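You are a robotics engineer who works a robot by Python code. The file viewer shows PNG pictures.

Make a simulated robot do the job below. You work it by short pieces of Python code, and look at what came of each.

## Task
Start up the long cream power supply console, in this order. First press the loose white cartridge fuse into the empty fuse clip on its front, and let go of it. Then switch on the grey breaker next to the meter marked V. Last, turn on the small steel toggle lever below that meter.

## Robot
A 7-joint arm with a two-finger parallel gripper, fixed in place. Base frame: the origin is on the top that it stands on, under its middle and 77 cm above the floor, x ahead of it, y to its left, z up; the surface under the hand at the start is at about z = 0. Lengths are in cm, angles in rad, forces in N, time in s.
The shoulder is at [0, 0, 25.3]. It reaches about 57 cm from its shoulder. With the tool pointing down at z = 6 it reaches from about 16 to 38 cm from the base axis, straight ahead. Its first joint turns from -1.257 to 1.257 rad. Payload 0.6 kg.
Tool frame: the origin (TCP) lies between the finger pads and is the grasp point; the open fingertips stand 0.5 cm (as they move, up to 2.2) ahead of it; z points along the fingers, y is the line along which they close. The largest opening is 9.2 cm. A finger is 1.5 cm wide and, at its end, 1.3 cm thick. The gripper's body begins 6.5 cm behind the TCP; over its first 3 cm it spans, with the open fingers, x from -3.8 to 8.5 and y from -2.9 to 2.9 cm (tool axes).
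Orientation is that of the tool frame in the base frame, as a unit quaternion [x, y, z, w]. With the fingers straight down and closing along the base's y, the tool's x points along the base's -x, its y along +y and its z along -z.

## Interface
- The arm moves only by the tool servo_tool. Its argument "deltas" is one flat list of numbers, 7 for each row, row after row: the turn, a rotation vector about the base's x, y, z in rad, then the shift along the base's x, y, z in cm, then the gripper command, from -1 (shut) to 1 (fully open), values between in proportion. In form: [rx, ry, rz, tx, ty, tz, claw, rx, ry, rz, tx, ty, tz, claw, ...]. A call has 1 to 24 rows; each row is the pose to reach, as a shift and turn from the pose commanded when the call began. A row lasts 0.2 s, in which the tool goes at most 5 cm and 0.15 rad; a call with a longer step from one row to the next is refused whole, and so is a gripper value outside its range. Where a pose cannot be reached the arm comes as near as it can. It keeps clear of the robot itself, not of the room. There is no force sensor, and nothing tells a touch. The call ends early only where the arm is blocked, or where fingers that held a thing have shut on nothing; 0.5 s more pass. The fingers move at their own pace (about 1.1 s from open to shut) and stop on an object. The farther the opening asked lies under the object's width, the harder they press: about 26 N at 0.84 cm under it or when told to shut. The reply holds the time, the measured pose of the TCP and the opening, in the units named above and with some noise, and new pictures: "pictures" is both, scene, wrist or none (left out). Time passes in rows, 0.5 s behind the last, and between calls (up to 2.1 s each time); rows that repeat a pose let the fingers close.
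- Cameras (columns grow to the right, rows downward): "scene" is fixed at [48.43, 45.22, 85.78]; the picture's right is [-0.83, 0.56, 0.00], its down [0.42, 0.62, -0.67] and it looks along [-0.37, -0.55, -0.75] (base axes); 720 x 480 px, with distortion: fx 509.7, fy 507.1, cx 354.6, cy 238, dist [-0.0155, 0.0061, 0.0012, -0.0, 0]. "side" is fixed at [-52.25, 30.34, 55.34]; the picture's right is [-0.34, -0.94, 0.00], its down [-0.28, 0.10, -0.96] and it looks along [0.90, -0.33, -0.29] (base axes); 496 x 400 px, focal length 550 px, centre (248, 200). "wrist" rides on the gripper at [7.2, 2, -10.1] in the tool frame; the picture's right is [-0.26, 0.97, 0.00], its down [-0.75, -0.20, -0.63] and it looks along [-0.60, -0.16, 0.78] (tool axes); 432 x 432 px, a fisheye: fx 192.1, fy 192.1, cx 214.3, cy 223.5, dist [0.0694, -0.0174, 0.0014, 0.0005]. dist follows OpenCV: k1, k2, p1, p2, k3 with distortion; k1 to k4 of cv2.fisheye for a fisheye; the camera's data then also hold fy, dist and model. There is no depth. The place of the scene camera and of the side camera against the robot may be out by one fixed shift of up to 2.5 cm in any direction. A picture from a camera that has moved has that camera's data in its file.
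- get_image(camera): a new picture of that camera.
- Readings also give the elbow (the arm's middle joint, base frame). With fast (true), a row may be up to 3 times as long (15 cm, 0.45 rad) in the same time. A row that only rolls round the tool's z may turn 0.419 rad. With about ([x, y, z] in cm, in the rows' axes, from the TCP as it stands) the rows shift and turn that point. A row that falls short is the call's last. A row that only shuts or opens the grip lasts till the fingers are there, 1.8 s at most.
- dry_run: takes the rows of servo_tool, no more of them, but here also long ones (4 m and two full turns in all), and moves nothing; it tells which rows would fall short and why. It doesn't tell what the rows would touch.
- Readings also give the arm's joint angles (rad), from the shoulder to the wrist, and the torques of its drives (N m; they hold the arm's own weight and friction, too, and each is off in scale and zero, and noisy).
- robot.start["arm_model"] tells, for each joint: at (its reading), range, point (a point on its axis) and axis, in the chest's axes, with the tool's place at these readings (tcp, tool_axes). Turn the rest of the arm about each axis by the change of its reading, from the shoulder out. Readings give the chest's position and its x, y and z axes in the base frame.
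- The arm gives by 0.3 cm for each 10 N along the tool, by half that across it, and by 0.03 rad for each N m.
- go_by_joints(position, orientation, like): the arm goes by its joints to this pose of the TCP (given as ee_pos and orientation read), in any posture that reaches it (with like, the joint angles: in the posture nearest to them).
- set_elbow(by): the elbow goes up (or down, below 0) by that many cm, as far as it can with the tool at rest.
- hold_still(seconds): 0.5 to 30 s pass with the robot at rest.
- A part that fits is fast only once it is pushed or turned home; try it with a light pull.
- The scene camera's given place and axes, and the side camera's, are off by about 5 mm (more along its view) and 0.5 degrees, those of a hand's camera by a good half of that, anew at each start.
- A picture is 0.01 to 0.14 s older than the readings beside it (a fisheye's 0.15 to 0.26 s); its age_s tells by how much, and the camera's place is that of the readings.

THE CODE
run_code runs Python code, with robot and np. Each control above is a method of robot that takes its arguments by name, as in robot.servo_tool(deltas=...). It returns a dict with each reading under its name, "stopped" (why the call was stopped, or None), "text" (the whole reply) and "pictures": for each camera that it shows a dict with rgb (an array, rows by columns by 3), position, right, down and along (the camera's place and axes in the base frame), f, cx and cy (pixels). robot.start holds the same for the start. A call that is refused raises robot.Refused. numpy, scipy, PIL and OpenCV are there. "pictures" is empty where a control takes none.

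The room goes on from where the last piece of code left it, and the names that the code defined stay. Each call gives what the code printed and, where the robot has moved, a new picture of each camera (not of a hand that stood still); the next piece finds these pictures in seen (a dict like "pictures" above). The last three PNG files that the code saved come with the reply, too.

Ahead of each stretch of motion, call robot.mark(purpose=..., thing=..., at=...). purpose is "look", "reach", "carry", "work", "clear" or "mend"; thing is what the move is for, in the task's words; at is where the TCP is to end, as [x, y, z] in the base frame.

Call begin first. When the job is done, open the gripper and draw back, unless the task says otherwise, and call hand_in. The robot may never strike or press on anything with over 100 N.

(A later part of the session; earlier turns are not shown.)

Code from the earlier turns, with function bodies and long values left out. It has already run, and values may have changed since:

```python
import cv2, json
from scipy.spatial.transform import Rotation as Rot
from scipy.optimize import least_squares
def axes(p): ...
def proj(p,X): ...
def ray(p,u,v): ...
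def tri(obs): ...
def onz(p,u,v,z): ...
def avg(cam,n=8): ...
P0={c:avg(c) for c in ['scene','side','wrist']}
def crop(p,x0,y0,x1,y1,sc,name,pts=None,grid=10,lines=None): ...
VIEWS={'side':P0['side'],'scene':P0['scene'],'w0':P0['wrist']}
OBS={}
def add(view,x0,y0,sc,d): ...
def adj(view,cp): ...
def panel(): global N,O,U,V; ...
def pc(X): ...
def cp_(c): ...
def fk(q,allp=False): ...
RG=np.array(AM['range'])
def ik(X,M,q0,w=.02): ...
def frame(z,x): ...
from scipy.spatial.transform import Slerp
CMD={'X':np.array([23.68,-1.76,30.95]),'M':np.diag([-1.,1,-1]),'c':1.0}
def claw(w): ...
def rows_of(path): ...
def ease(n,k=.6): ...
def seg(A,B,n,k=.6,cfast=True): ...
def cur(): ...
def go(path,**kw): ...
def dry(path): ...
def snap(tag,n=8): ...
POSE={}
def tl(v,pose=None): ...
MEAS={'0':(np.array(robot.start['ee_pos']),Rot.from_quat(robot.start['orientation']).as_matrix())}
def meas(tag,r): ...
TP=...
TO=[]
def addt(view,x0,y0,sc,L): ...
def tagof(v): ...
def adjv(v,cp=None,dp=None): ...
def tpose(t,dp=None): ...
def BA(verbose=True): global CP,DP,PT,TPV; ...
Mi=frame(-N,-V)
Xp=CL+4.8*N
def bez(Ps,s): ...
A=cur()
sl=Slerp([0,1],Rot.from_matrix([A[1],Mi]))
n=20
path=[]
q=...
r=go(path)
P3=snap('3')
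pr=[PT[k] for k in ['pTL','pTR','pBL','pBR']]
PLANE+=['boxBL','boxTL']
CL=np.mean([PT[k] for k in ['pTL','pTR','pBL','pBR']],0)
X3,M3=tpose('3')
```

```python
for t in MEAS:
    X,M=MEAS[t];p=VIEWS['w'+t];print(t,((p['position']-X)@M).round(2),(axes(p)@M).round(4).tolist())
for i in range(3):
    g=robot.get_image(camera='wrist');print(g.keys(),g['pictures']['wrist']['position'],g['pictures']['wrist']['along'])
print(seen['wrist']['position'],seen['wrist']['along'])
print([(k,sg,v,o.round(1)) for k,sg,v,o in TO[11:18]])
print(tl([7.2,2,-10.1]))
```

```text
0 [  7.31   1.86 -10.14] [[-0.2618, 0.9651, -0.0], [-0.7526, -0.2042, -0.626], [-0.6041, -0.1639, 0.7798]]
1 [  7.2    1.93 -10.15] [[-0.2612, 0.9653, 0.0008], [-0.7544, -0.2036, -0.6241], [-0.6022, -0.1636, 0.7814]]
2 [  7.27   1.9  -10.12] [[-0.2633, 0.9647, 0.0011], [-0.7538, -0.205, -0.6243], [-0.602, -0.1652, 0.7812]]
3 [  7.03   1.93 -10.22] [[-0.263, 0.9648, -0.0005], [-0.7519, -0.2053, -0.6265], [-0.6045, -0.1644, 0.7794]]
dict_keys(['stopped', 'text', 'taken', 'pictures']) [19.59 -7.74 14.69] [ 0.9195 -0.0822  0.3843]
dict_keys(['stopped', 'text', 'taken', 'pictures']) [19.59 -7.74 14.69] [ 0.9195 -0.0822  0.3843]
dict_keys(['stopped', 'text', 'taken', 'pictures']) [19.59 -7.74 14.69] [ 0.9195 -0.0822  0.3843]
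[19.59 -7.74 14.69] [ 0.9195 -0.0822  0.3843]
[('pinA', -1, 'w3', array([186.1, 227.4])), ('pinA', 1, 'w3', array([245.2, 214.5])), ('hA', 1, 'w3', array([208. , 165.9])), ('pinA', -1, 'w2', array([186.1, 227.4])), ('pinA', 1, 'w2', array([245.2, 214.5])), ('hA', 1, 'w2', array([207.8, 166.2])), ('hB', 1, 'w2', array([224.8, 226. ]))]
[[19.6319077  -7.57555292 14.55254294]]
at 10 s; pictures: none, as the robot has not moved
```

```python
MA=np.mean([axes(VIEWS['w'+t])@MEAS[t][1] for t in MEAS],0);u_,_,v_=np.linalg.svd(MA);MA=u_@v_;MP=np.array([7.2,1.95,-10.12])
RAW={}
def tie(t):
    X,M=MEAS[t];p=VIEWS['w'+t];RAW[t]=(X,M,dict(p))
    Mc=axes(p).T@MA;Xc=p['position']-Mc@MP
    Mm=Rot.from_matrix([M,Mc]).mean().as_matrix();Xm=(X+Xc)/2
    if t in POSE: print(t,'meas-cmd',(X-POSE[t][0]).round(2),'cam-cmd',(Xc-POSE[t][0]).round(2))
    MEAS[t]=(Xm,Mm);p['position']=Xm+Mm@MP;p['right'],p['down'],p['along']=MA@Mm.T
for t in list(MEAS): tie(t)
addt('side3',245,205,12,[('hB',1,449,278)])
BA(['fA','fB','lS','lT','boxBR','boxTR','cBL','pTL','pTR','pBL','pBR','r2','b2','mBR']);panel()
CL=np.mean([PT[k] for k in ['pTL','pTR','pBL','pBR']],0);X3,M3=tpose('3')
for k in ['pTL','pTR','pBL','pBR']:print(k,((PT[k]-X3)@M3).round(2),pc(PT[k]).round(2))
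print((np.array([U,V,N])@M3).round(3),X3-CMD['X'])
c0=pc(CL);print(c0)
def boxl(cam,lo,hi):
    L=[]
    for ax in range(3):
        o=[a for a in range(3) if a!=ax]
        for a in (lo,hi):
            for b in (lo,hi):
                P_=np.zeros((6,3));P_[:,ax]=np.linspace(lo[ax],hi[ax],6);P_[:,o[0]]=a[o[0]];P_[:,o[1]]=b[o[1]]
                L.append(proj(cam,cp_(P_)))
    return L
def clipl(cam):
    b=np.r_[c0[:2],0];L=boxl(cam,b+[-1.3,-3.4,0],b+[1.3,3.4,1.1])
    for su in(-1,1):
        for sv in(-1,1): L+=boxl(cam,b+[su*.72,sv*2.05-.4,1.1],b+[su*.84,sv*2.05+.4,2.35])
    return L
crop(P3['wrist'],180,130,250,200,14,'a.png',lines=clipl(adjv('w3')))
crop(P3['scene'],215,255,275,310,16,'b.png',lines=clipl(adjv('scene3')))
crop(P0['wrist'],180,210,220,265,16,'c.png',lines=clipl(adjv('w0')))
```

```text
1 meas-cmd [-0.03 -0.07  0.01] cam-cmd [-0.05 -0.07  0.03]
2 meas-cmd [ 0.03 -0.08 -0.01] cam-cmd [-0.07 -0.05 -0.02]
3 meas-cmd [ 0.03 -0.06 -0.06] cam-cmd [-0.03 -0.09  0.15]
cp [-0.292 -1.075 -0.527 -0.522  0.14  -0.028 -0.     0.002  0.001  0.471 -0.277 -0.038  0.005  0.005 -0.003 -0.22   0.026  0.325  0.004  0.001  0.003]
{'0': array([ 0.026,  0.007, -0.001, -0.   , -0.   ,  0.   ]), '1': array([-0.009, -0.014,  0.022, -0.001, -0.   ,  0.   ]), '2': array([ 0.008, -0.004,  0.014,  0.   , -0.   , -0.   ]), '3': array([-0.024,  0.013, -0.023,  0.001,  0.   ,  0.   ])}
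{'n0': array([0.72, 4.74, 0.43]), 'f0': array([-0.75,  4.74,  0.48]), 'n1': array([0.76, 1.89, 1.95]), 'f1': array([-0.74,  1.85,  2.02]), 'pin1': array([ 0.8 ,  2.88, -1.78]), 'pin0': array([ 1.1,  5.3, -2.8]), 'pinA': array([ 0.78,  1.68, -1.64]), 'pinB': array([-0.72,  1.64, -1.63]), 'hA': array([2.64, 0.02, 1.77]), 'hB': array([-2.32, -0.01,  1.61])}
toolres [ 0.5  0.6  0.1  0.1 -0.  -0.7 -0.1 -0.1 -0.2 -0.1  0.3 -0.   0.2  0.6 -0.1 -0.4 -0.4 -0.6  0.  -0.2  0.7 -0.2  0.  -0.2  0.   0.2 -0.3  0.3  0.  -0.2  0.   0.2 -0.1 -0.1  0.4 -0.4 -0.4  0.2  0.2
  0.   0.1  0.2 -0.2  0.  -0.  -0.1  0.2 -0.4  0.1 -0.4]
mBR [34.26 12.99 16.79] [0.09 0.09 0.08] {'side': 0.4, 'w0': 0.2, 'w3': 0.1}
cBL [29.96 32.42 -0.09] [0.18 0.14 0.16] {'side': 0.2, 'w0': 0.2}
r2 [37.1   1.4  19.73] [0.08 0.06 0.07] {'side': 0.3, 'w0': 0.1, 'scene': 0.2, 'w3': 0.1}
b2 [35.8   1.28 14.83] [0.08 0.06 0.07] {'side': 0.3, 'w0': 0.1, 'scene': 0.7, 'w3': 0.4}
lS [34.31 -1.9   7.51] [0.09 0.05 0.08] {'side': 0.2, 'w0': 0.3, 'w1': 0.1, 'w3': 0.1}
lT [ 34.96 -10.9    7.58] [0.18 0.07 0.11] {'side': 0.1, 'w0': 0.0, 'w3': 0.1}
boxTR [38.7  -3.45 22.86] [0.1  0.06 0.07] {'side': 0.2, 'w0': 0.1, 'w3': 0.1}
boxBR [35.46 -3.76 10.61] [0.09 0.05 0.06] {'side': 0.0, 'w0': 0.7, 'w1': 0.2, 'w3': 0.4}
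pTL [36.44 -7.3  19.81] [0.1  0.08 0.1 ] {'side': 0.1, 'w0': 0.1, 'scene': 0.2}
pTR [36.53 -8.88 19.87] [0.1  0.08 0.1 ] {'side': 0.1, 'w0': 0.1, 'scene': 0.0}
pBL [35.29 -7.39 15.9 ] [0.09 0.05 0.06] {'side': 0.2, 'w0': 0.5, 'scene': 0.7, 'w3': 0.3}
pBR [35.49 -8.93 15.86] [0.1  0.08 0.11] {'side': 0.2, 'w0': 0.2, 'scene': 0.1}
fA [27.25 -2.01  0.49] [0.07 0.07 0.12] {'side': 0.4, 'w0': 0.1, 'scene': 0.6, 'w1': 0.5}
fB [30.13 -6.26  0.55] [0.08 0.08 0.13] {'side': 0.6, 'w0': 0.2, 'scene': 0.7, 'w1': 0.4}
N [-0.9634 -0.0814  0.2553] U [-0.0842  0.9964  0.    ] V [0.2544 0.0215 0.9669] tilt 14.79 yaw 4.83 res [ 0.01 -0.01  0.   -0.02 -0.   -0.02  0.    0.    0.03]
pTL [-2.17  0.86  4.79] [-23.75   4.97   1.69]
pTR [-2.22 -0.72  4.73] [-25.33   5.02   1.75]
pBL [1.9  0.87 4.69] [-23.74   0.9    1.81]
pBR [ 1.93 -0.68  4.75] [-25.29   0.88   1.73]
[[-0.002  1.     0.004]
 [-1.    -0.002 -0.001]
 [ 0.001  0.004 -1.   ]] [-0.02603067 -0.06288952  0.02316551]
[-24.52821748   2.94315575   1.74692416]
at 10 s; pictures: a.png, b.png, c.png
```

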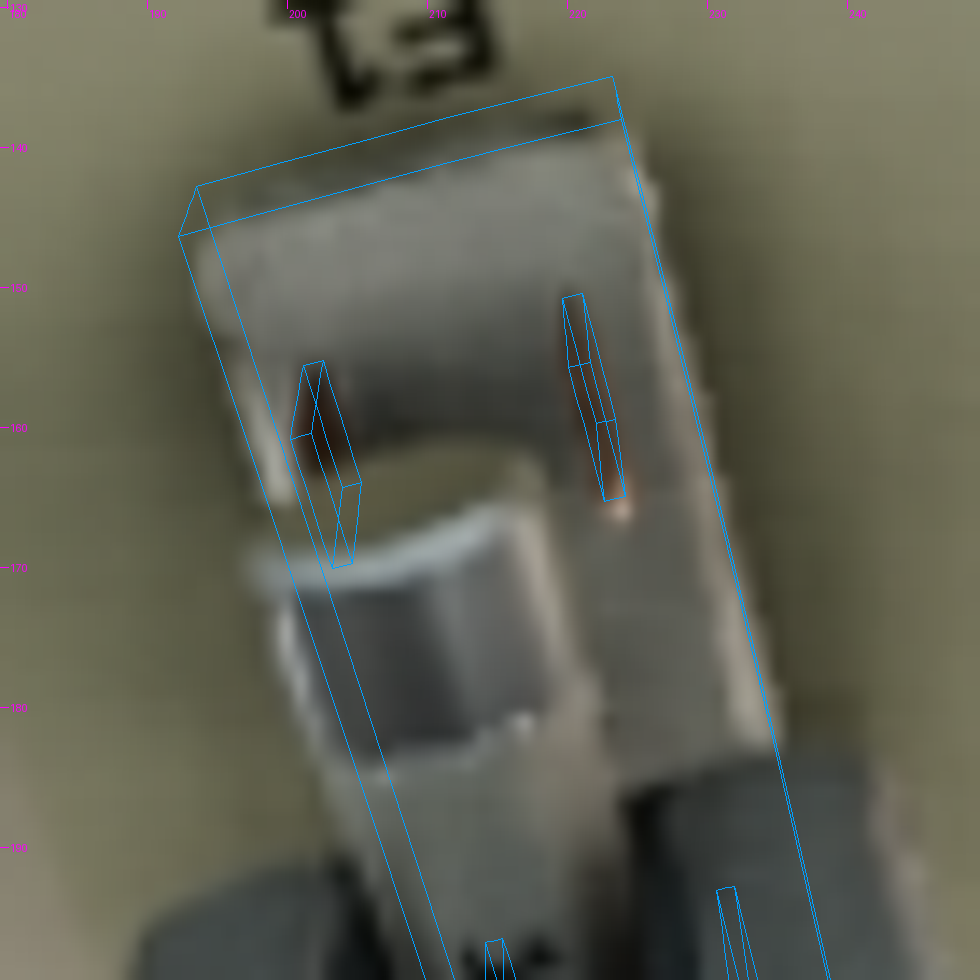

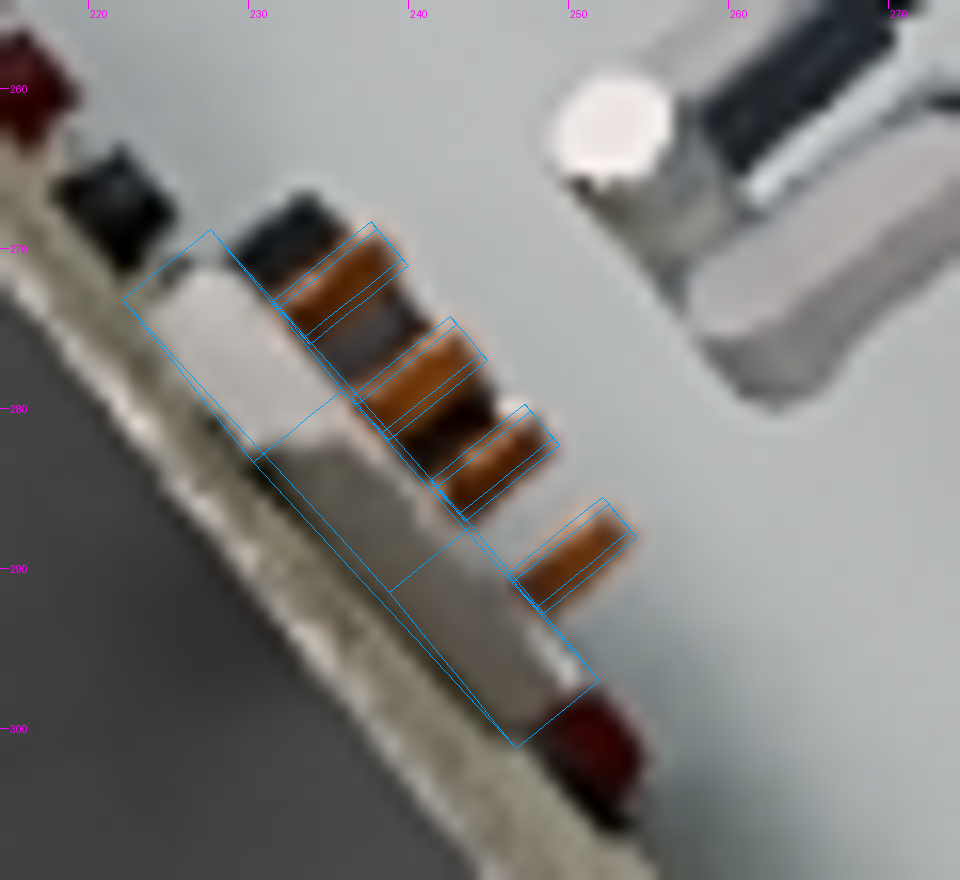

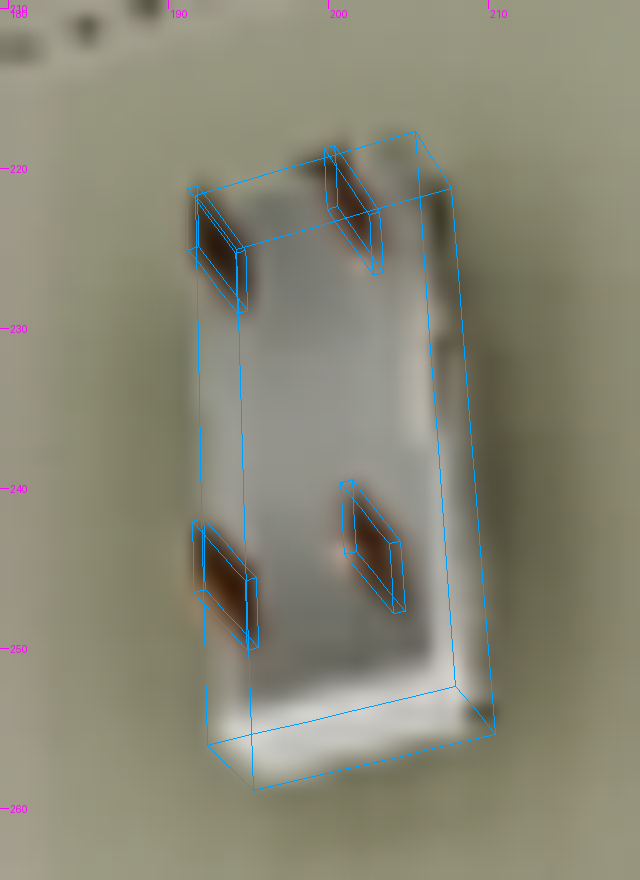

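```python
X3c=CMD['X'].copy();M3c=CMD['M'].copy()
def ins(d,lat=1): return X3c+M3c@np.array([-.29*lat,.08*lat,d])
path=[(ins(d,l),M3c,-1) for d,l in [(.4,.4),(1.0,.8),(1.6,1),(2.0,1),(2.35,1),(2.65,1),(2.9,1),(3.1,1),(3.25,1)]]
robot.mark(purpose='work',thing='white cartridge fuse into the fuse clip',at=path[-1][0].tolist())
r=go(path);meas('4',r);P4=snap('4');tie('4')
print('travel',((MEAS['4'][0]-MEAS['3'][0])@M3c).round(2))
def fusel(cam,A,B):
    d=(B-A)/np.linalg.norm(B-A);e1=np.cross(d,N);e1/=np.linalg.norm(e1);e2=np.cross(d,e1);a=np.linspace(0,2*np.pi,25)[:,None]
    return [proj(cam,E+.7*(np.cos(a)*e1+np.sin(a)*e2)) for E in (A,B)]
SA=cp_([c0[0],c0[1]-2.52,1.8]);SB=cp_([c0[0],c0[1]+2.52,1.8])
def show(t,Pn):
    crop(Pn['wrist'],170,140,270,250,9,'a.png',lines=clipl(adjv('w'+t))+fusel(adjv('w'+t),SA,SB))
    crop(Pn['scene'],215,250,280,310,16,'b.png',lines=fusel(adjv('scene'+t),SA,SB))
    crop(Pn['side'],245,205,315,275,12,'c.png',lines=fusel(adjv('side'+t),SA,SB))
show('4',P4)
```

```text
t: 12.1
ee_pos: [34.34, -8.23, 18.49]
orientation: [-0.034, 0.791, 0.025, 0.611]
opening: 1.35
joint angles: [0.768, 0.663, 0.023, 2.288, -1.08, -0.625, -1.127]
joint torques: [-0.71, -2.81, 0.94, -0.89, -0.44, 0.04, -0.02]
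elbow: [9.79, -9.24, 38.67]
joints allow a turn about the tool's z of: [4.189, -1.92]
chest position: [-0.03, 0.1, 25.3]
chest axes: [[1.0, 0.0, 0.0], [0.0, 1.0, 0.0], [0.0, 0.0, 1.0]]
stopped None err [-0.23 -0.03  0.12] [-0.002 -0.004 -0.003]
4 meas-cmd [-0.23 -0.03  0.12] cam-cmd [-0.28 -0.06  0.05]
travel [-0.27  0.13  3.  ]
at 12 s; pictures: scene, wrist, side, a.png, b.png, c.png
```

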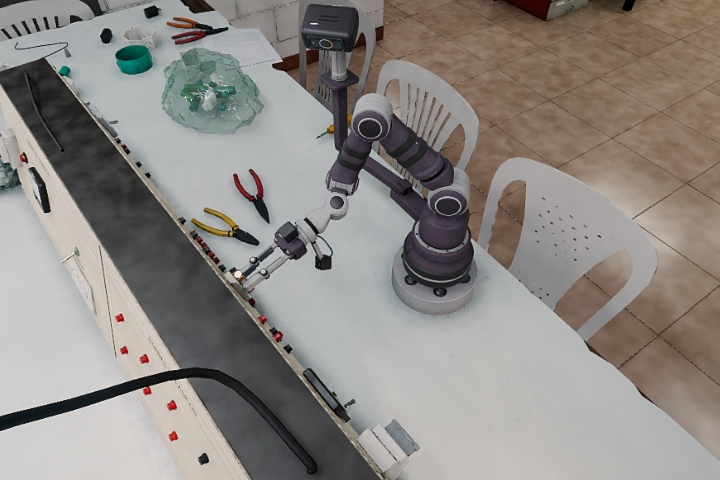

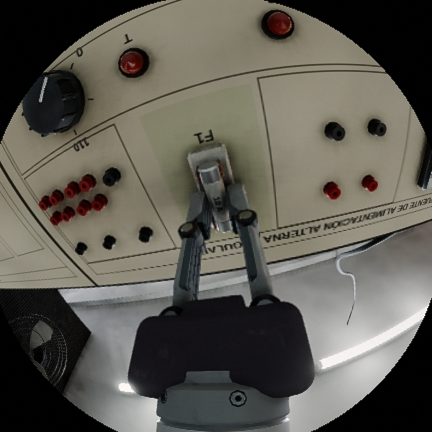

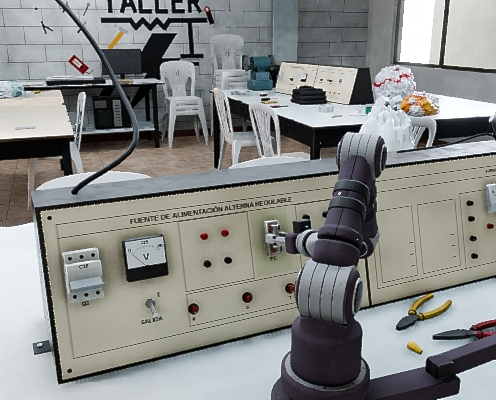

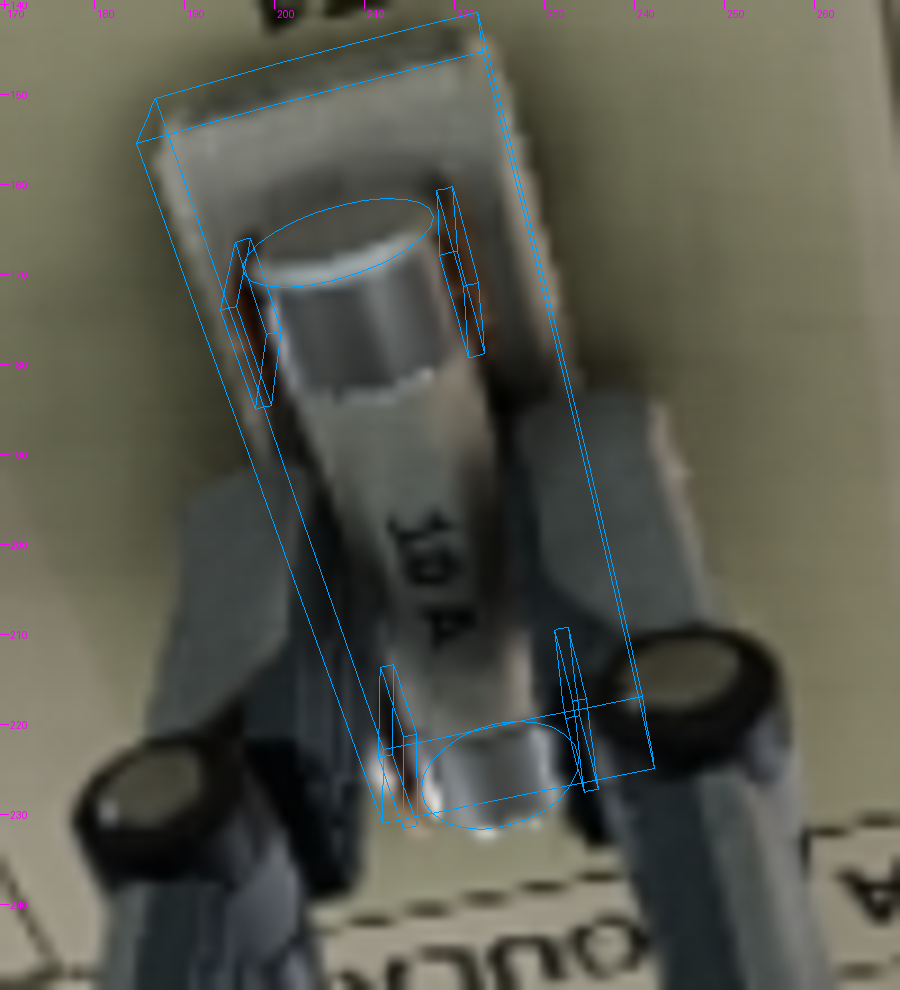

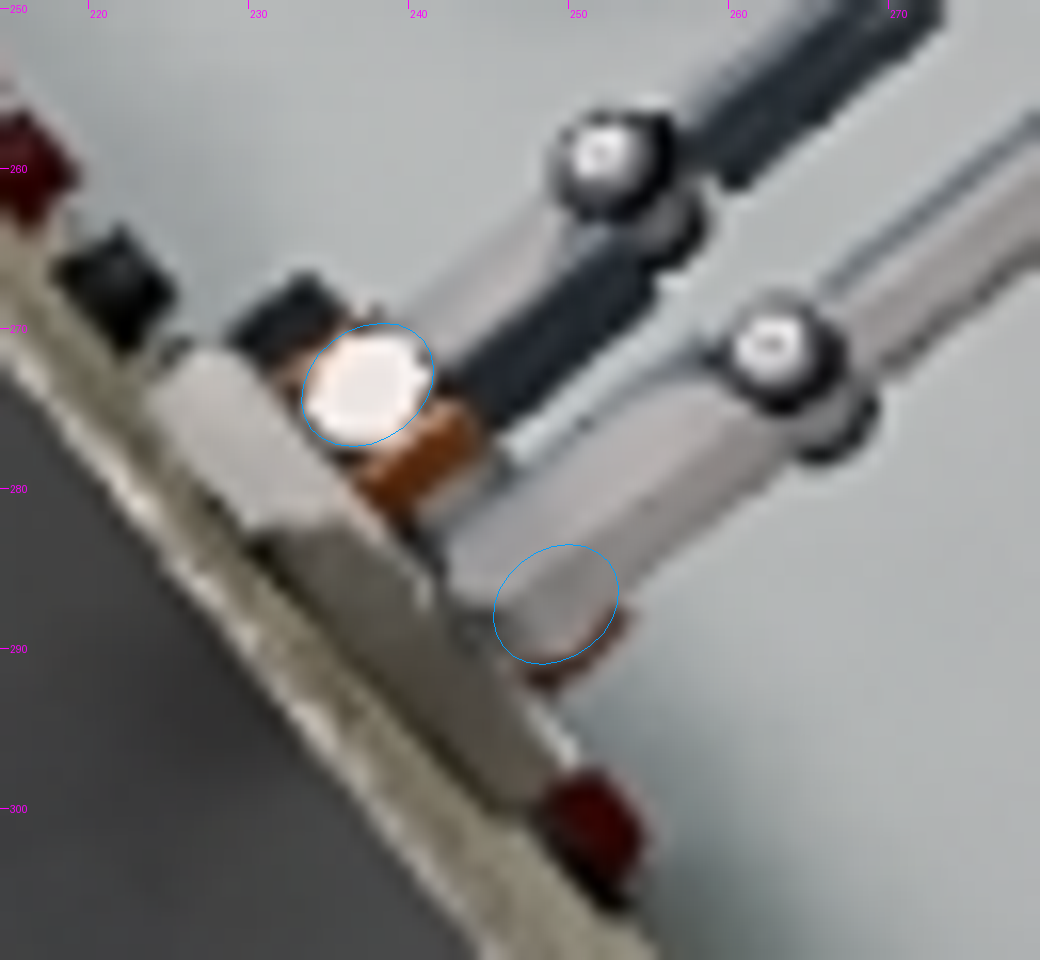

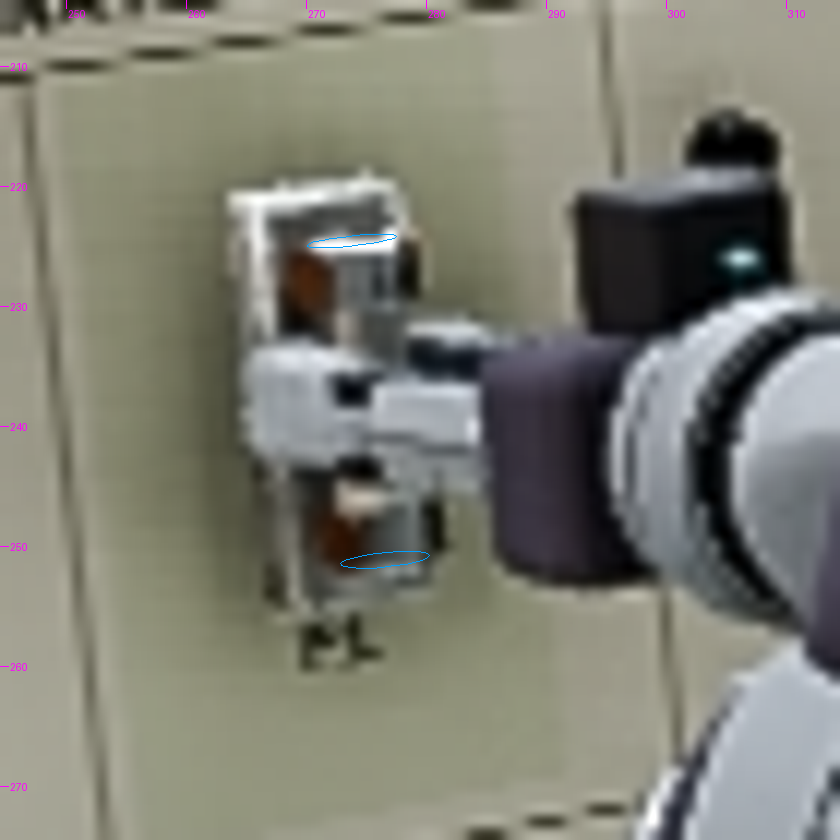

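```python
path=[(ins(d),M3c,-1) for d in (3.45,3.62,3.75)]
robot.mark(purpose='work',thing='white cartridge fuse, pressed home',at=path[-1][0].tolist())
r=go(path);meas('5',r);P5=snap('5');tie('5')
print('travel',((MEAS['5'][0]-MEAS['3'][0])@M3c).round(2))
def relmove(ta,tb):
    # tool shift between two wrist views, from the flow of panel features
    a=cv2.cvtColor(VIEWS['w'+ta]['rgb'],cv2.COLOR_RGB2GRAY);b=cv2.cvtColor(VIEWS['w'+tb]['rgb'],cv2.COLOR_RGB2GRAY)
    m=np.zeros_like(a);cv2.circle(m,(214,223),205,255,-1);m[235:]=0;m[135:,165:275]=0
    p=cv2.goodFeaturesToTrack(a,80,.02,6,mask=m);q,st,_=cv2.calcOpticalFlowPyrLK(a,b,p,None,winSize=(15,15))
    p=p[st==1];q=q[st==1];cam=adjv('w'+ta);Xs=[]
    for u,v in p:
        o,d=ray(cam,u,v);Xs.append(o+d*((O+.4*N-o)@N)/(d@N))
    Xs=np.array(Xs);X,M=tpose(ta)
    f=lambda x:(proj(cam,Rot.from_rotvec(-M@x[3:]).apply(Xs-X-M@x[:3])+X)-q).ravel()
    so=least_squares(f,np.zeros(6),loss='soft_l1',f_scale=.2);return so.x.round(3),np.abs(so.fun).mean().round(2)
print(relmove('4','5'))
show('5',P5)
```

```text
t: 12.9
ee_pos: [34.35, -8.23, 18.49]
orientation: [-0.034, 0.792, 0.025, 0.609]
opening: 1.35
joint angles: [0.768, 0.66, 0.021, 2.288, -1.077, -0.621, -1.121]
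joint torques: [-2.51, -3.23, 2.22, -3.48, -0.67, -0.55, 0.08]
elbow: [9.79, -9.24, 38.67]
joints allow a turn about the tool's z of: [4.189, -1.92]
chest position: [-0.03, 0.1, 25.3]
chest axes: [[1.0, 0.0, 0.0001], [0.0, 1.0, 0.0], [-0.0001, 0.0, 1.0]]
stopped None err [-0.7  -0.08  0.25] [-0.002  0.    -0.003]
5 meas-cmd [-0.7  -0.08  0.25] cam-cmd [-0.69 -0.13  0.25]
travel [-0.31  0.11  3.03]
(array([-0.022, -0.002,  0.028,  0.   ,  0.001,  0.001]), np.float64(0.03))
at 13 s; pictures: scene, wrist, side, a.png, b.png, c.png
```

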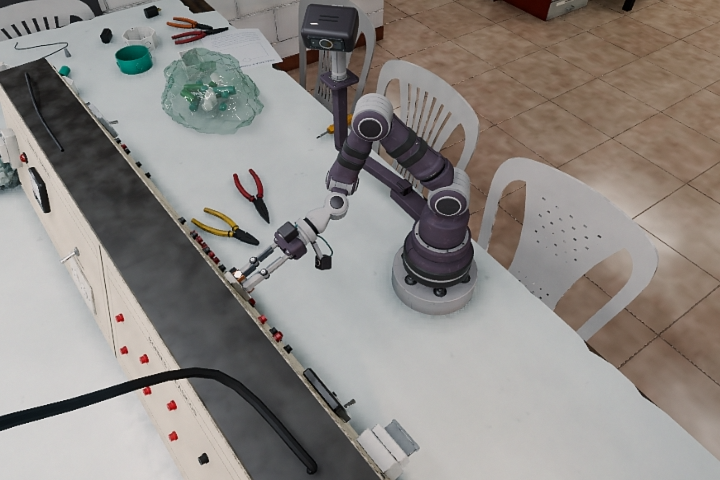

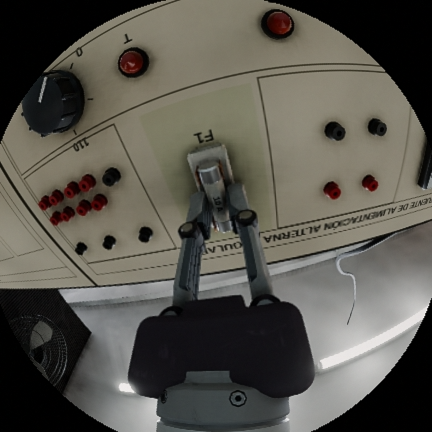

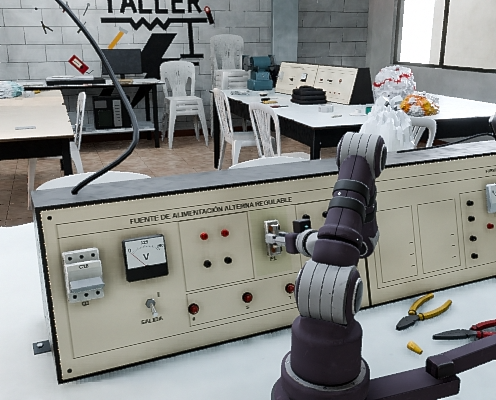

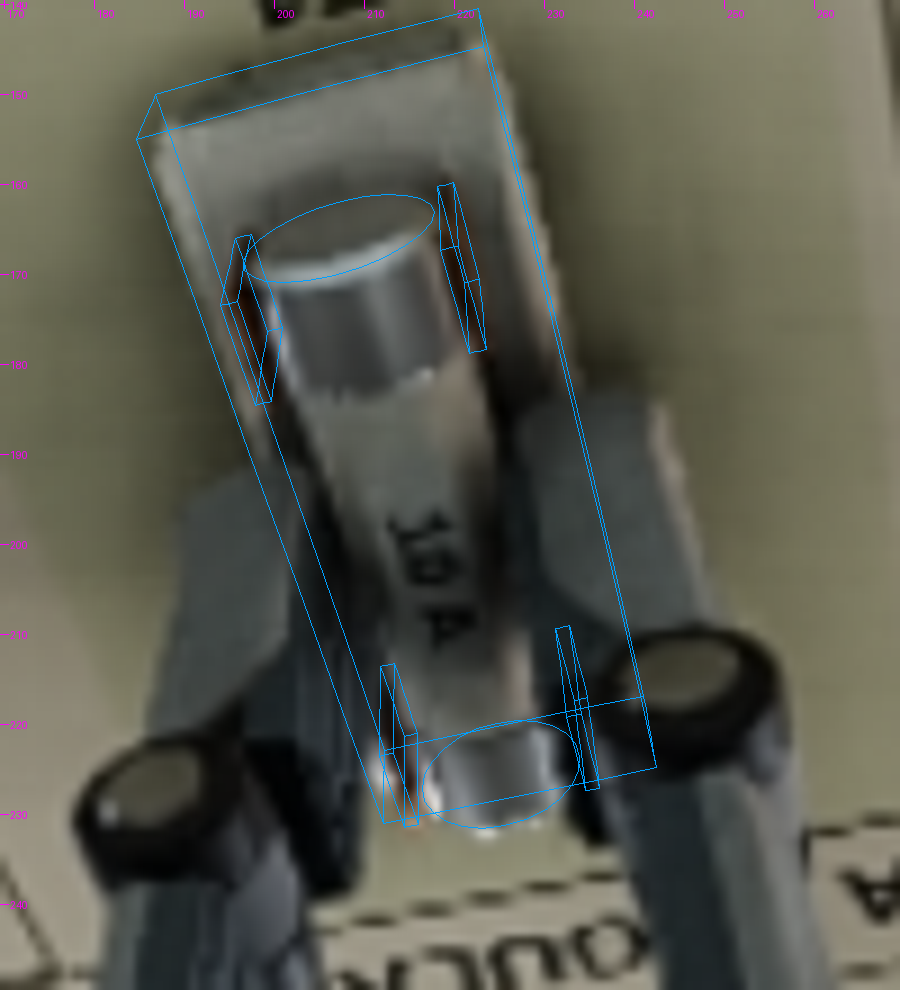

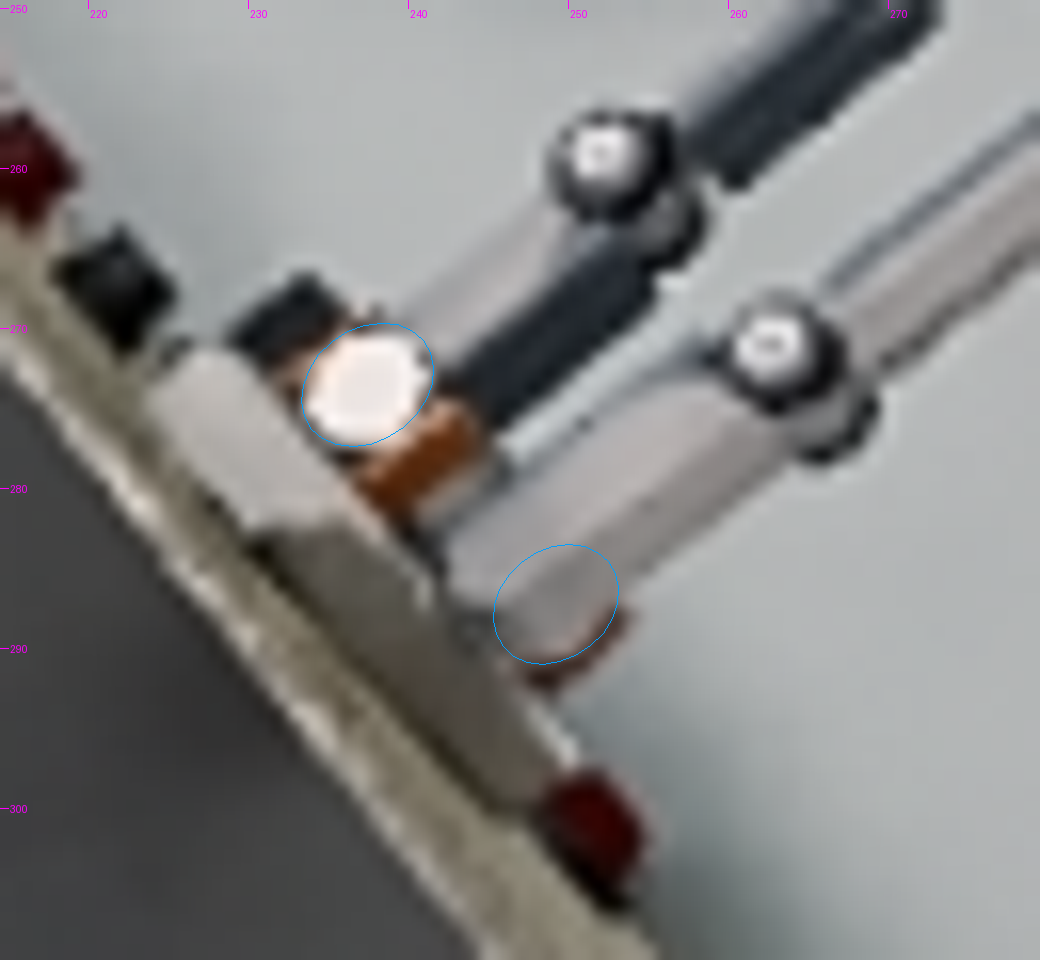

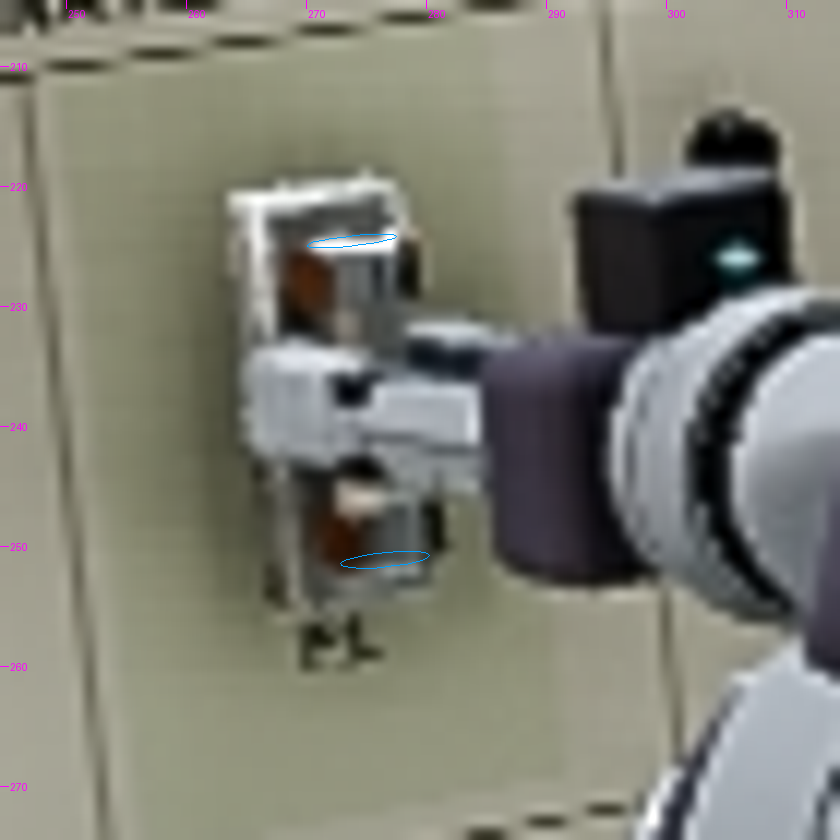

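```python
path=[(ins(d),M3c,-1) for d in (3.3,3.0,2.83)]
robot.mark(purpose='work',thing='white cartridge fuse, light pull to check the fit',at=path[-1][0].tolist())
r=go(path);meas('6',r);P6=snap('6');tie('6')
print('travel',((MEAS['6'][0]-MEAS['3'][0])@M3c).round(2))
print(relmove('4','6'))
show('6',P6)
```

```text
t: 13.8
ee_pos: [34.35, -8.23, 18.49]
orientation: [-0.036, 0.792, 0.027, 0.609]
opening: 1.35
joint angles: [0.77, 0.661, 0.021, 2.288, -1.08, -0.623, -1.126]
joint torques: [0.39, -2.96, -0.06, -0.3, -0.57, -0.06, 0.0]
elbow: [9.79, -9.24, 38.67]
joints allow a turn about the tool's z of: [4.189, -1.92]
chest position: [-0.03, 0.1, 25.3]
chest axes: [[1.0, 0.0, 0.0], [0.0, 1.0, 0.0], [0.0, 0.0, 1.0]]
stopped None err [0.19 0.   0.02] [-0.001  0.     0.003]
6 meas-cmd [0.19 0.   0.02] cam-cmd [ 0.14 -0.04  0.06]
travel [-0.32  0.12  3.  ]
(array([-0.019,  0.   ,  0.03 ,  0.   , -0.   ,  0.   ]), np.float64(0.03))
at 14 s; pictures: scene, wrist, side, a.png, b.png, c.png
```

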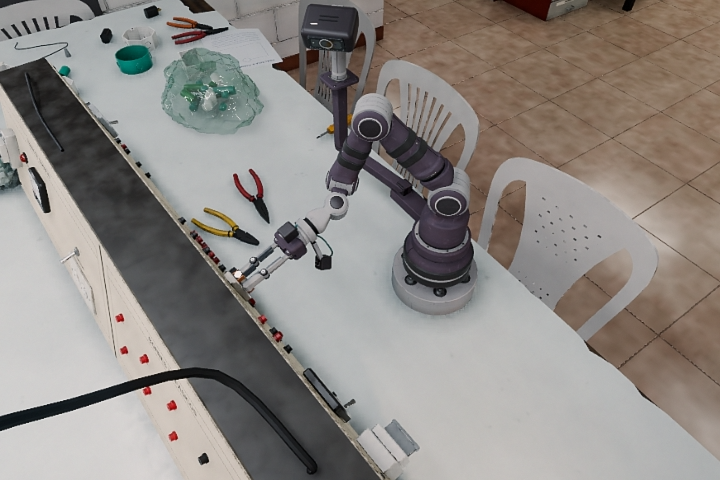

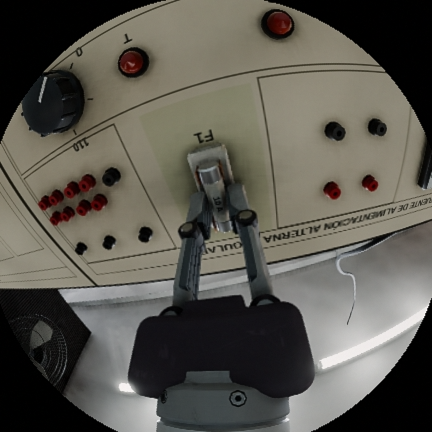

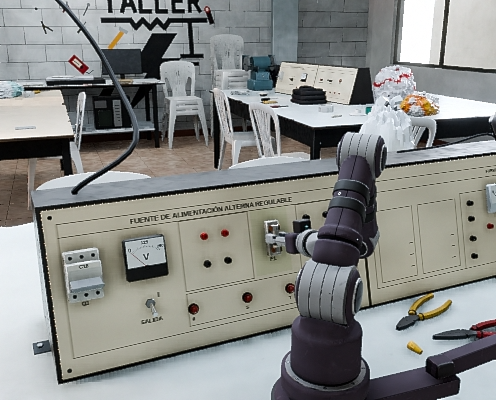

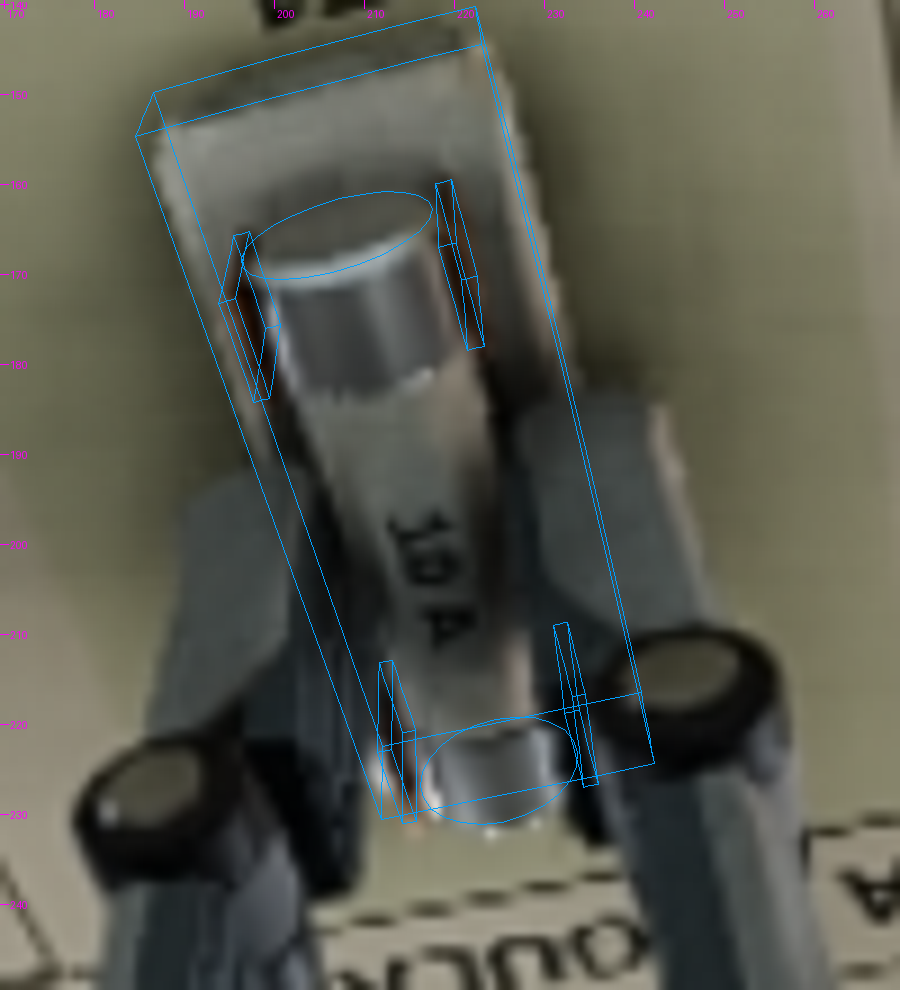

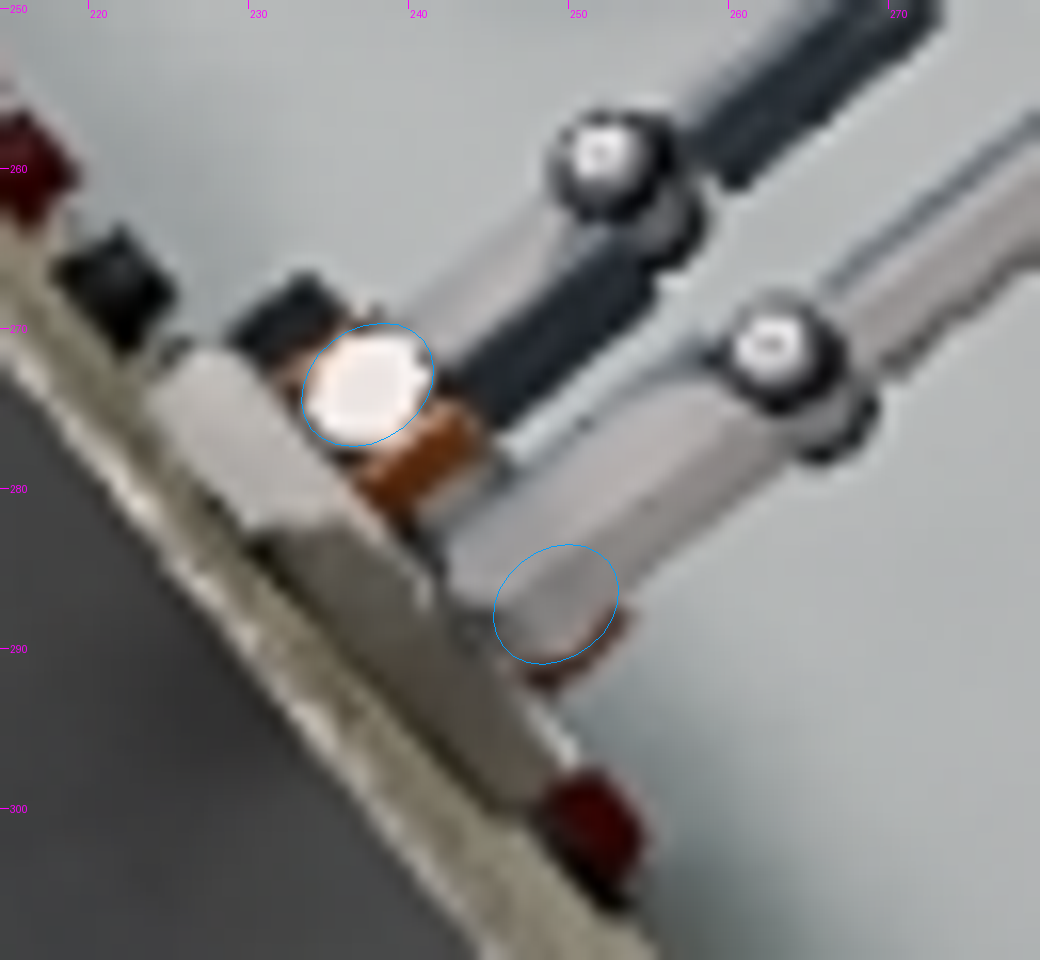

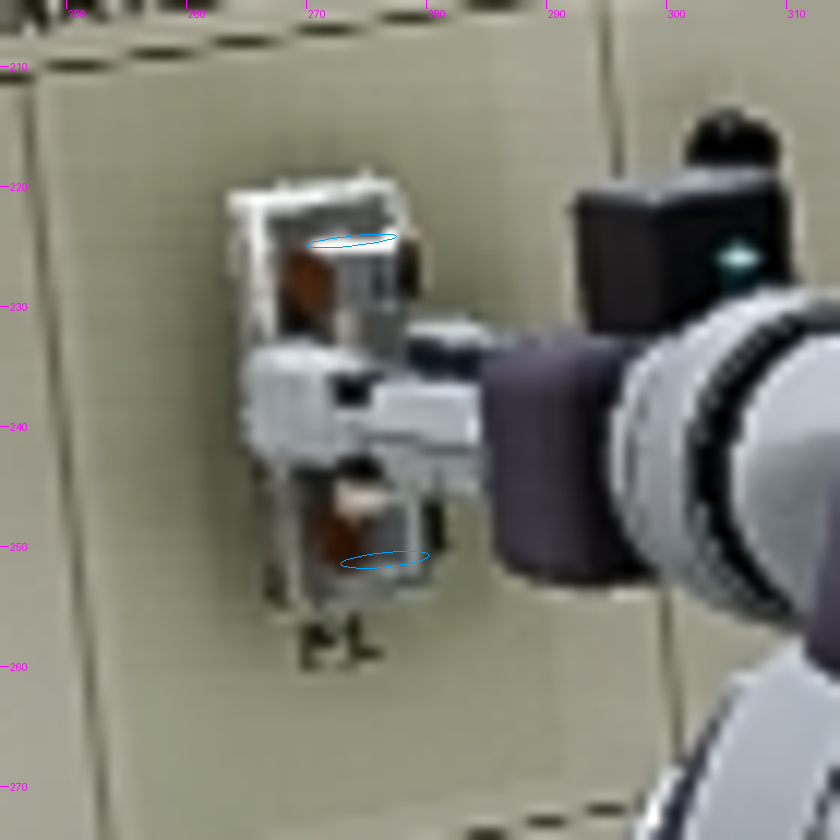

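```python
add('side',30,190,6,dict(rootL=(240,552),rootR=(425,521)))
add('w0',290,120,7,dict(rootR=(670,344),rootL=(806,308)))
for k in ['rootL','rootR']:
    PT[k],e=tri([(adjv(v),*uv) for v,uv in OBS[k].items()]);print(e)
for k in ['h1','h2','h3','h6','bkTL','bkTR','levL','levR','rootL','rootR','tip','nut','I','mBL','mBR','mTL']: print(k,PT[k].round(2),pc(PT[k]).round(2))
def ori(yaw,pitch,roll=0):
    y,p=np.radians([yaw,pitch]);z=np.array([np.cos(y)*np.cos(p),np.sin(y)*np.cos(p),-np.sin(p)])
    return frame(z,[0,0,-1])@Rot.from_rotvec([0,0,np.radians(roll)]).as_matrix()
def ikc(X,M,q0):
    mid=RG.mean(1);hw=(RG[:,1]-RG[:,0])/2
    def f(q):
        x,m=fk(q);return np.r_[x-X,20*Rot.from_matrix(m@M.T).as_rotvec(),.1*((q-mid)/hw)**3,.05*q[2]]
    so=least_squares(f,np.clip(q0,RG[:,0]+1e-3,RG[:,1]-1e-3),bounds=(RG[:,0],RG[:,1]));return so.x,np.linalg.norm(so.fun[:6])
LV=pc((PT['levL']+PT['levR'])/2)
qb=np.array([-.9,.6,0,2.3,.8,-.6,.8])
for pitch in (10,15,25):
  for yaw in (5,15,25,35):
    M=ori(yaw,pitch);o=[]
    for dv,n in ((-2,7.5),(1.3,4.4)):
        q,e=ikc(cp_([LV[0],LV[1]+dv,n])-2.2*M[:,2],M,qb);o+=[q.round(2),round(e,2)]
    print(pitch,yaw,*o)
TG=pc(PT['tip'])
for pitch in (15,25,35):
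  for yaw in (-5,5,15,25):
    M=ori(yaw,pitch);o=[]
    for dv,n in ((-2,5),(1.3,2.3)):
        q,e=ikc(cp_([TG[0],TG[1]+dv,n])-2.2*M[:,2],M,qb);o+=[q.round(2),round(e,2)]
    print('T',pitch,yaw,*o)
```

```text
[0.02, 0.02]
[0.04, 0.04]
h1 [33.09 28.66 20.21] [12.37  5.28  2.1 ]
h2 [33.23 26.86 20.22] [10.56  5.28  2.11]
h3 [33.39 25.05 20.22] [8.75 5.29 2.1 ]
h6 [31.83 24.88 14.14] [ 8.7  -0.99  2.07]
bkTL [31.56 29.33 19.6 ] [13.16  4.32  3.36]
bkTR [31.99 24.06 19.61] [7.87 4.32 3.37]
levL [28.75 29.01 16.67] [13.08  0.76  5.35]
levR [29.18 23.93 16.55] [7.98 0.65 5.31]
rootL [30.75 29.03 17.22] [12.93  1.81  3.55]
rootR [31.15 24.28 17.21] [8.17 1.79 3.55]
tip [30.38 15.99  9.3 ] [-0.03 -6.23  2.95]
nut [33.54 16.24  9.84] [-0.05 -4.9   0.03]
I [34.02 14.66 11.04] [-1.66 -3.65 -0.  ]
mBL [33.92 19.58 16.6 ] [3.25 1.8  1.11]
mBR [34.26 12.99 16.79] [-3.35  1.93  1.36]
mTL [34.98 19.68 21.12] [3.26 6.44 1.24]
10 5 [-1.2   0.99  0.33  1.78  1.47 -0.28  1.08] 2.16 [-1.17  1.    0.29  1.63  1.46 -0.31  0.96] 0.0
10 15 [-1.2   0.96  0.3   1.99  1.47 -0.45  1.23] 1.12 [-1.08  0.9   0.3   1.9   1.38 -0.52  1.05] 0.0
10 25 [-1.2   0.95  0.2   2.18  1.47 -0.67  1.38] 0.53 [-0.97  0.83  0.29  2.09  1.28 -0.78  1.04] 0.0
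10 35 [-1.2   0.96  0.05  2.31  1.47 -0.95  1.53] 0.35 [-0.72  0.74  0.35  2.21  0.94 -1.07  0.7 ] 0.0
15 5 [-1.2   0.96  0.37  1.77  1.47 -0.22  1.05] 0.89 [-1.11  0.92  0.35  1.65  1.39 -0.26  0.86] 0.0
15 15 [-1.17  0.92  0.37  2.    1.47 -0.4   1.18] 0.0 [-1.    0.81  0.37  1.92  1.28 -0.47  0.9 ] 0.0
15 25 [-1.1   0.86  0.33  2.21  1.41 -0.65  1.24] 0.0 [-0.86  0.72  0.39  2.11  1.11 -0.71  0.82] 0.0
15 35 [-0.99  0.82  0.28  2.34  1.3  -0.95  1.18] 0.0 [-0.66  0.62  0.35  2.22  0.66 -0.93  0.44] 0.0
25 5 [-1.12  0.85  0.46  1.76  1.37 -0.11  0.89] 0.0 [-1.01  0.79  0.42  1.64  1.24 -0.12  0.67] 0.0
25 15 [-1.01  0.75  0.5   2.01  1.26 -0.3   0.91] 0.0 [-0.87  0.67  0.46  1.89  1.07 -0.29  0.65] 0.0
25 25 [-0.88  0.65  0.5   2.2   1.1  -0.51  0.82] 0.0 [-0.73  0.56  0.45  2.06  0.82 -0.46  0.51] 0.0
25 35 [-0.71  0.56  0.46  2.32  0.77 -0.72  0.55] 0.0 [-0.63  0.46  0.31  2.16  0.39 -0.58  0.22] 0.0
T 15 -5 [-1.2   1.25  0.17  2.01  1.47 -0.23  1.62] 0.64 [-1.12  1.14  0.12  1.97  1.39 -0.3   1.46] 0.0
T 15 5 [-1.2   1.25  0.1   2.19  1.47 -0.44  1.76] 1.08 [-1.11  1.14  0.04  2.17  1.4  -0.55  1.62] 0.0
T 15 15 [-1.2   1.27 -0.03  2.31  1.47 -0.69  1.87] 1.88 [-1.15  1.22 -0.13  2.3   1.45 -0.81  1.85] 0.0
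T 15 25 [-1.2   1.31 -0.2   2.37  1.47 -0.96  1.96] 2.89 [-0.4   0.95  0.01  2.39 -0.35 -1.51 -0.36] 0.0
T 25 -5 [-1.09  1.06  0.26  2.11  1.35 -0.24  1.48] 0.0 [-0.97  0.93  0.22  2.04  1.22 -0.29  1.22] 0.0
T 25 5 [-1.08  1.07  0.19  2.3   1.36 -0.49  1.58] 0.0 [-0.91  0.89  0.19  2.22  1.17 -0.55  1.23] 0.0
T 25 15 [-1.11  1.12  0.05  2.43  1.4  -0.77  1.74] 0.0 [-0.81  0.85  0.14  2.35  1.07 -0.84  1.13] 0.0
T 25 25 [-1.2   1.27 -0.23  2.5   1.47 -1.07  2.01] 0.31 [-0.51  0.74  0.13  2.41  0.44 -1.12  0.4 ] 0.0
T 35 -5 [-0.93  0.87  0.33  2.15  1.15 -0.22  1.23] 0.0 [-0.82  0.76  0.29  2.04  1.02 -0.19  0.97] 0.0
T 35 5 [-0.86  0.82  0.31  2.32  1.09 -0.45  1.19] 0.0 [-0.72  0.69  0.28  2.2   0.88 -0.41  0.86] 0.0
T 35 15 [-0.77  0.78  0.26  2.44  0.97 -0.72  1.04] 0.0 [-0.6   0.62  0.23  2.31  0.63 -0.61  0.6 ] 0.0
T 35 25 [-0.57  0.71  0.18  2.5   0.53 -0.96  0.51] 0.0 [-0.47  0.56  0.08  2.36  0.15 -0.73  0.12] 0.0
at 14 s; pictures: none, as the robot has not moved
```

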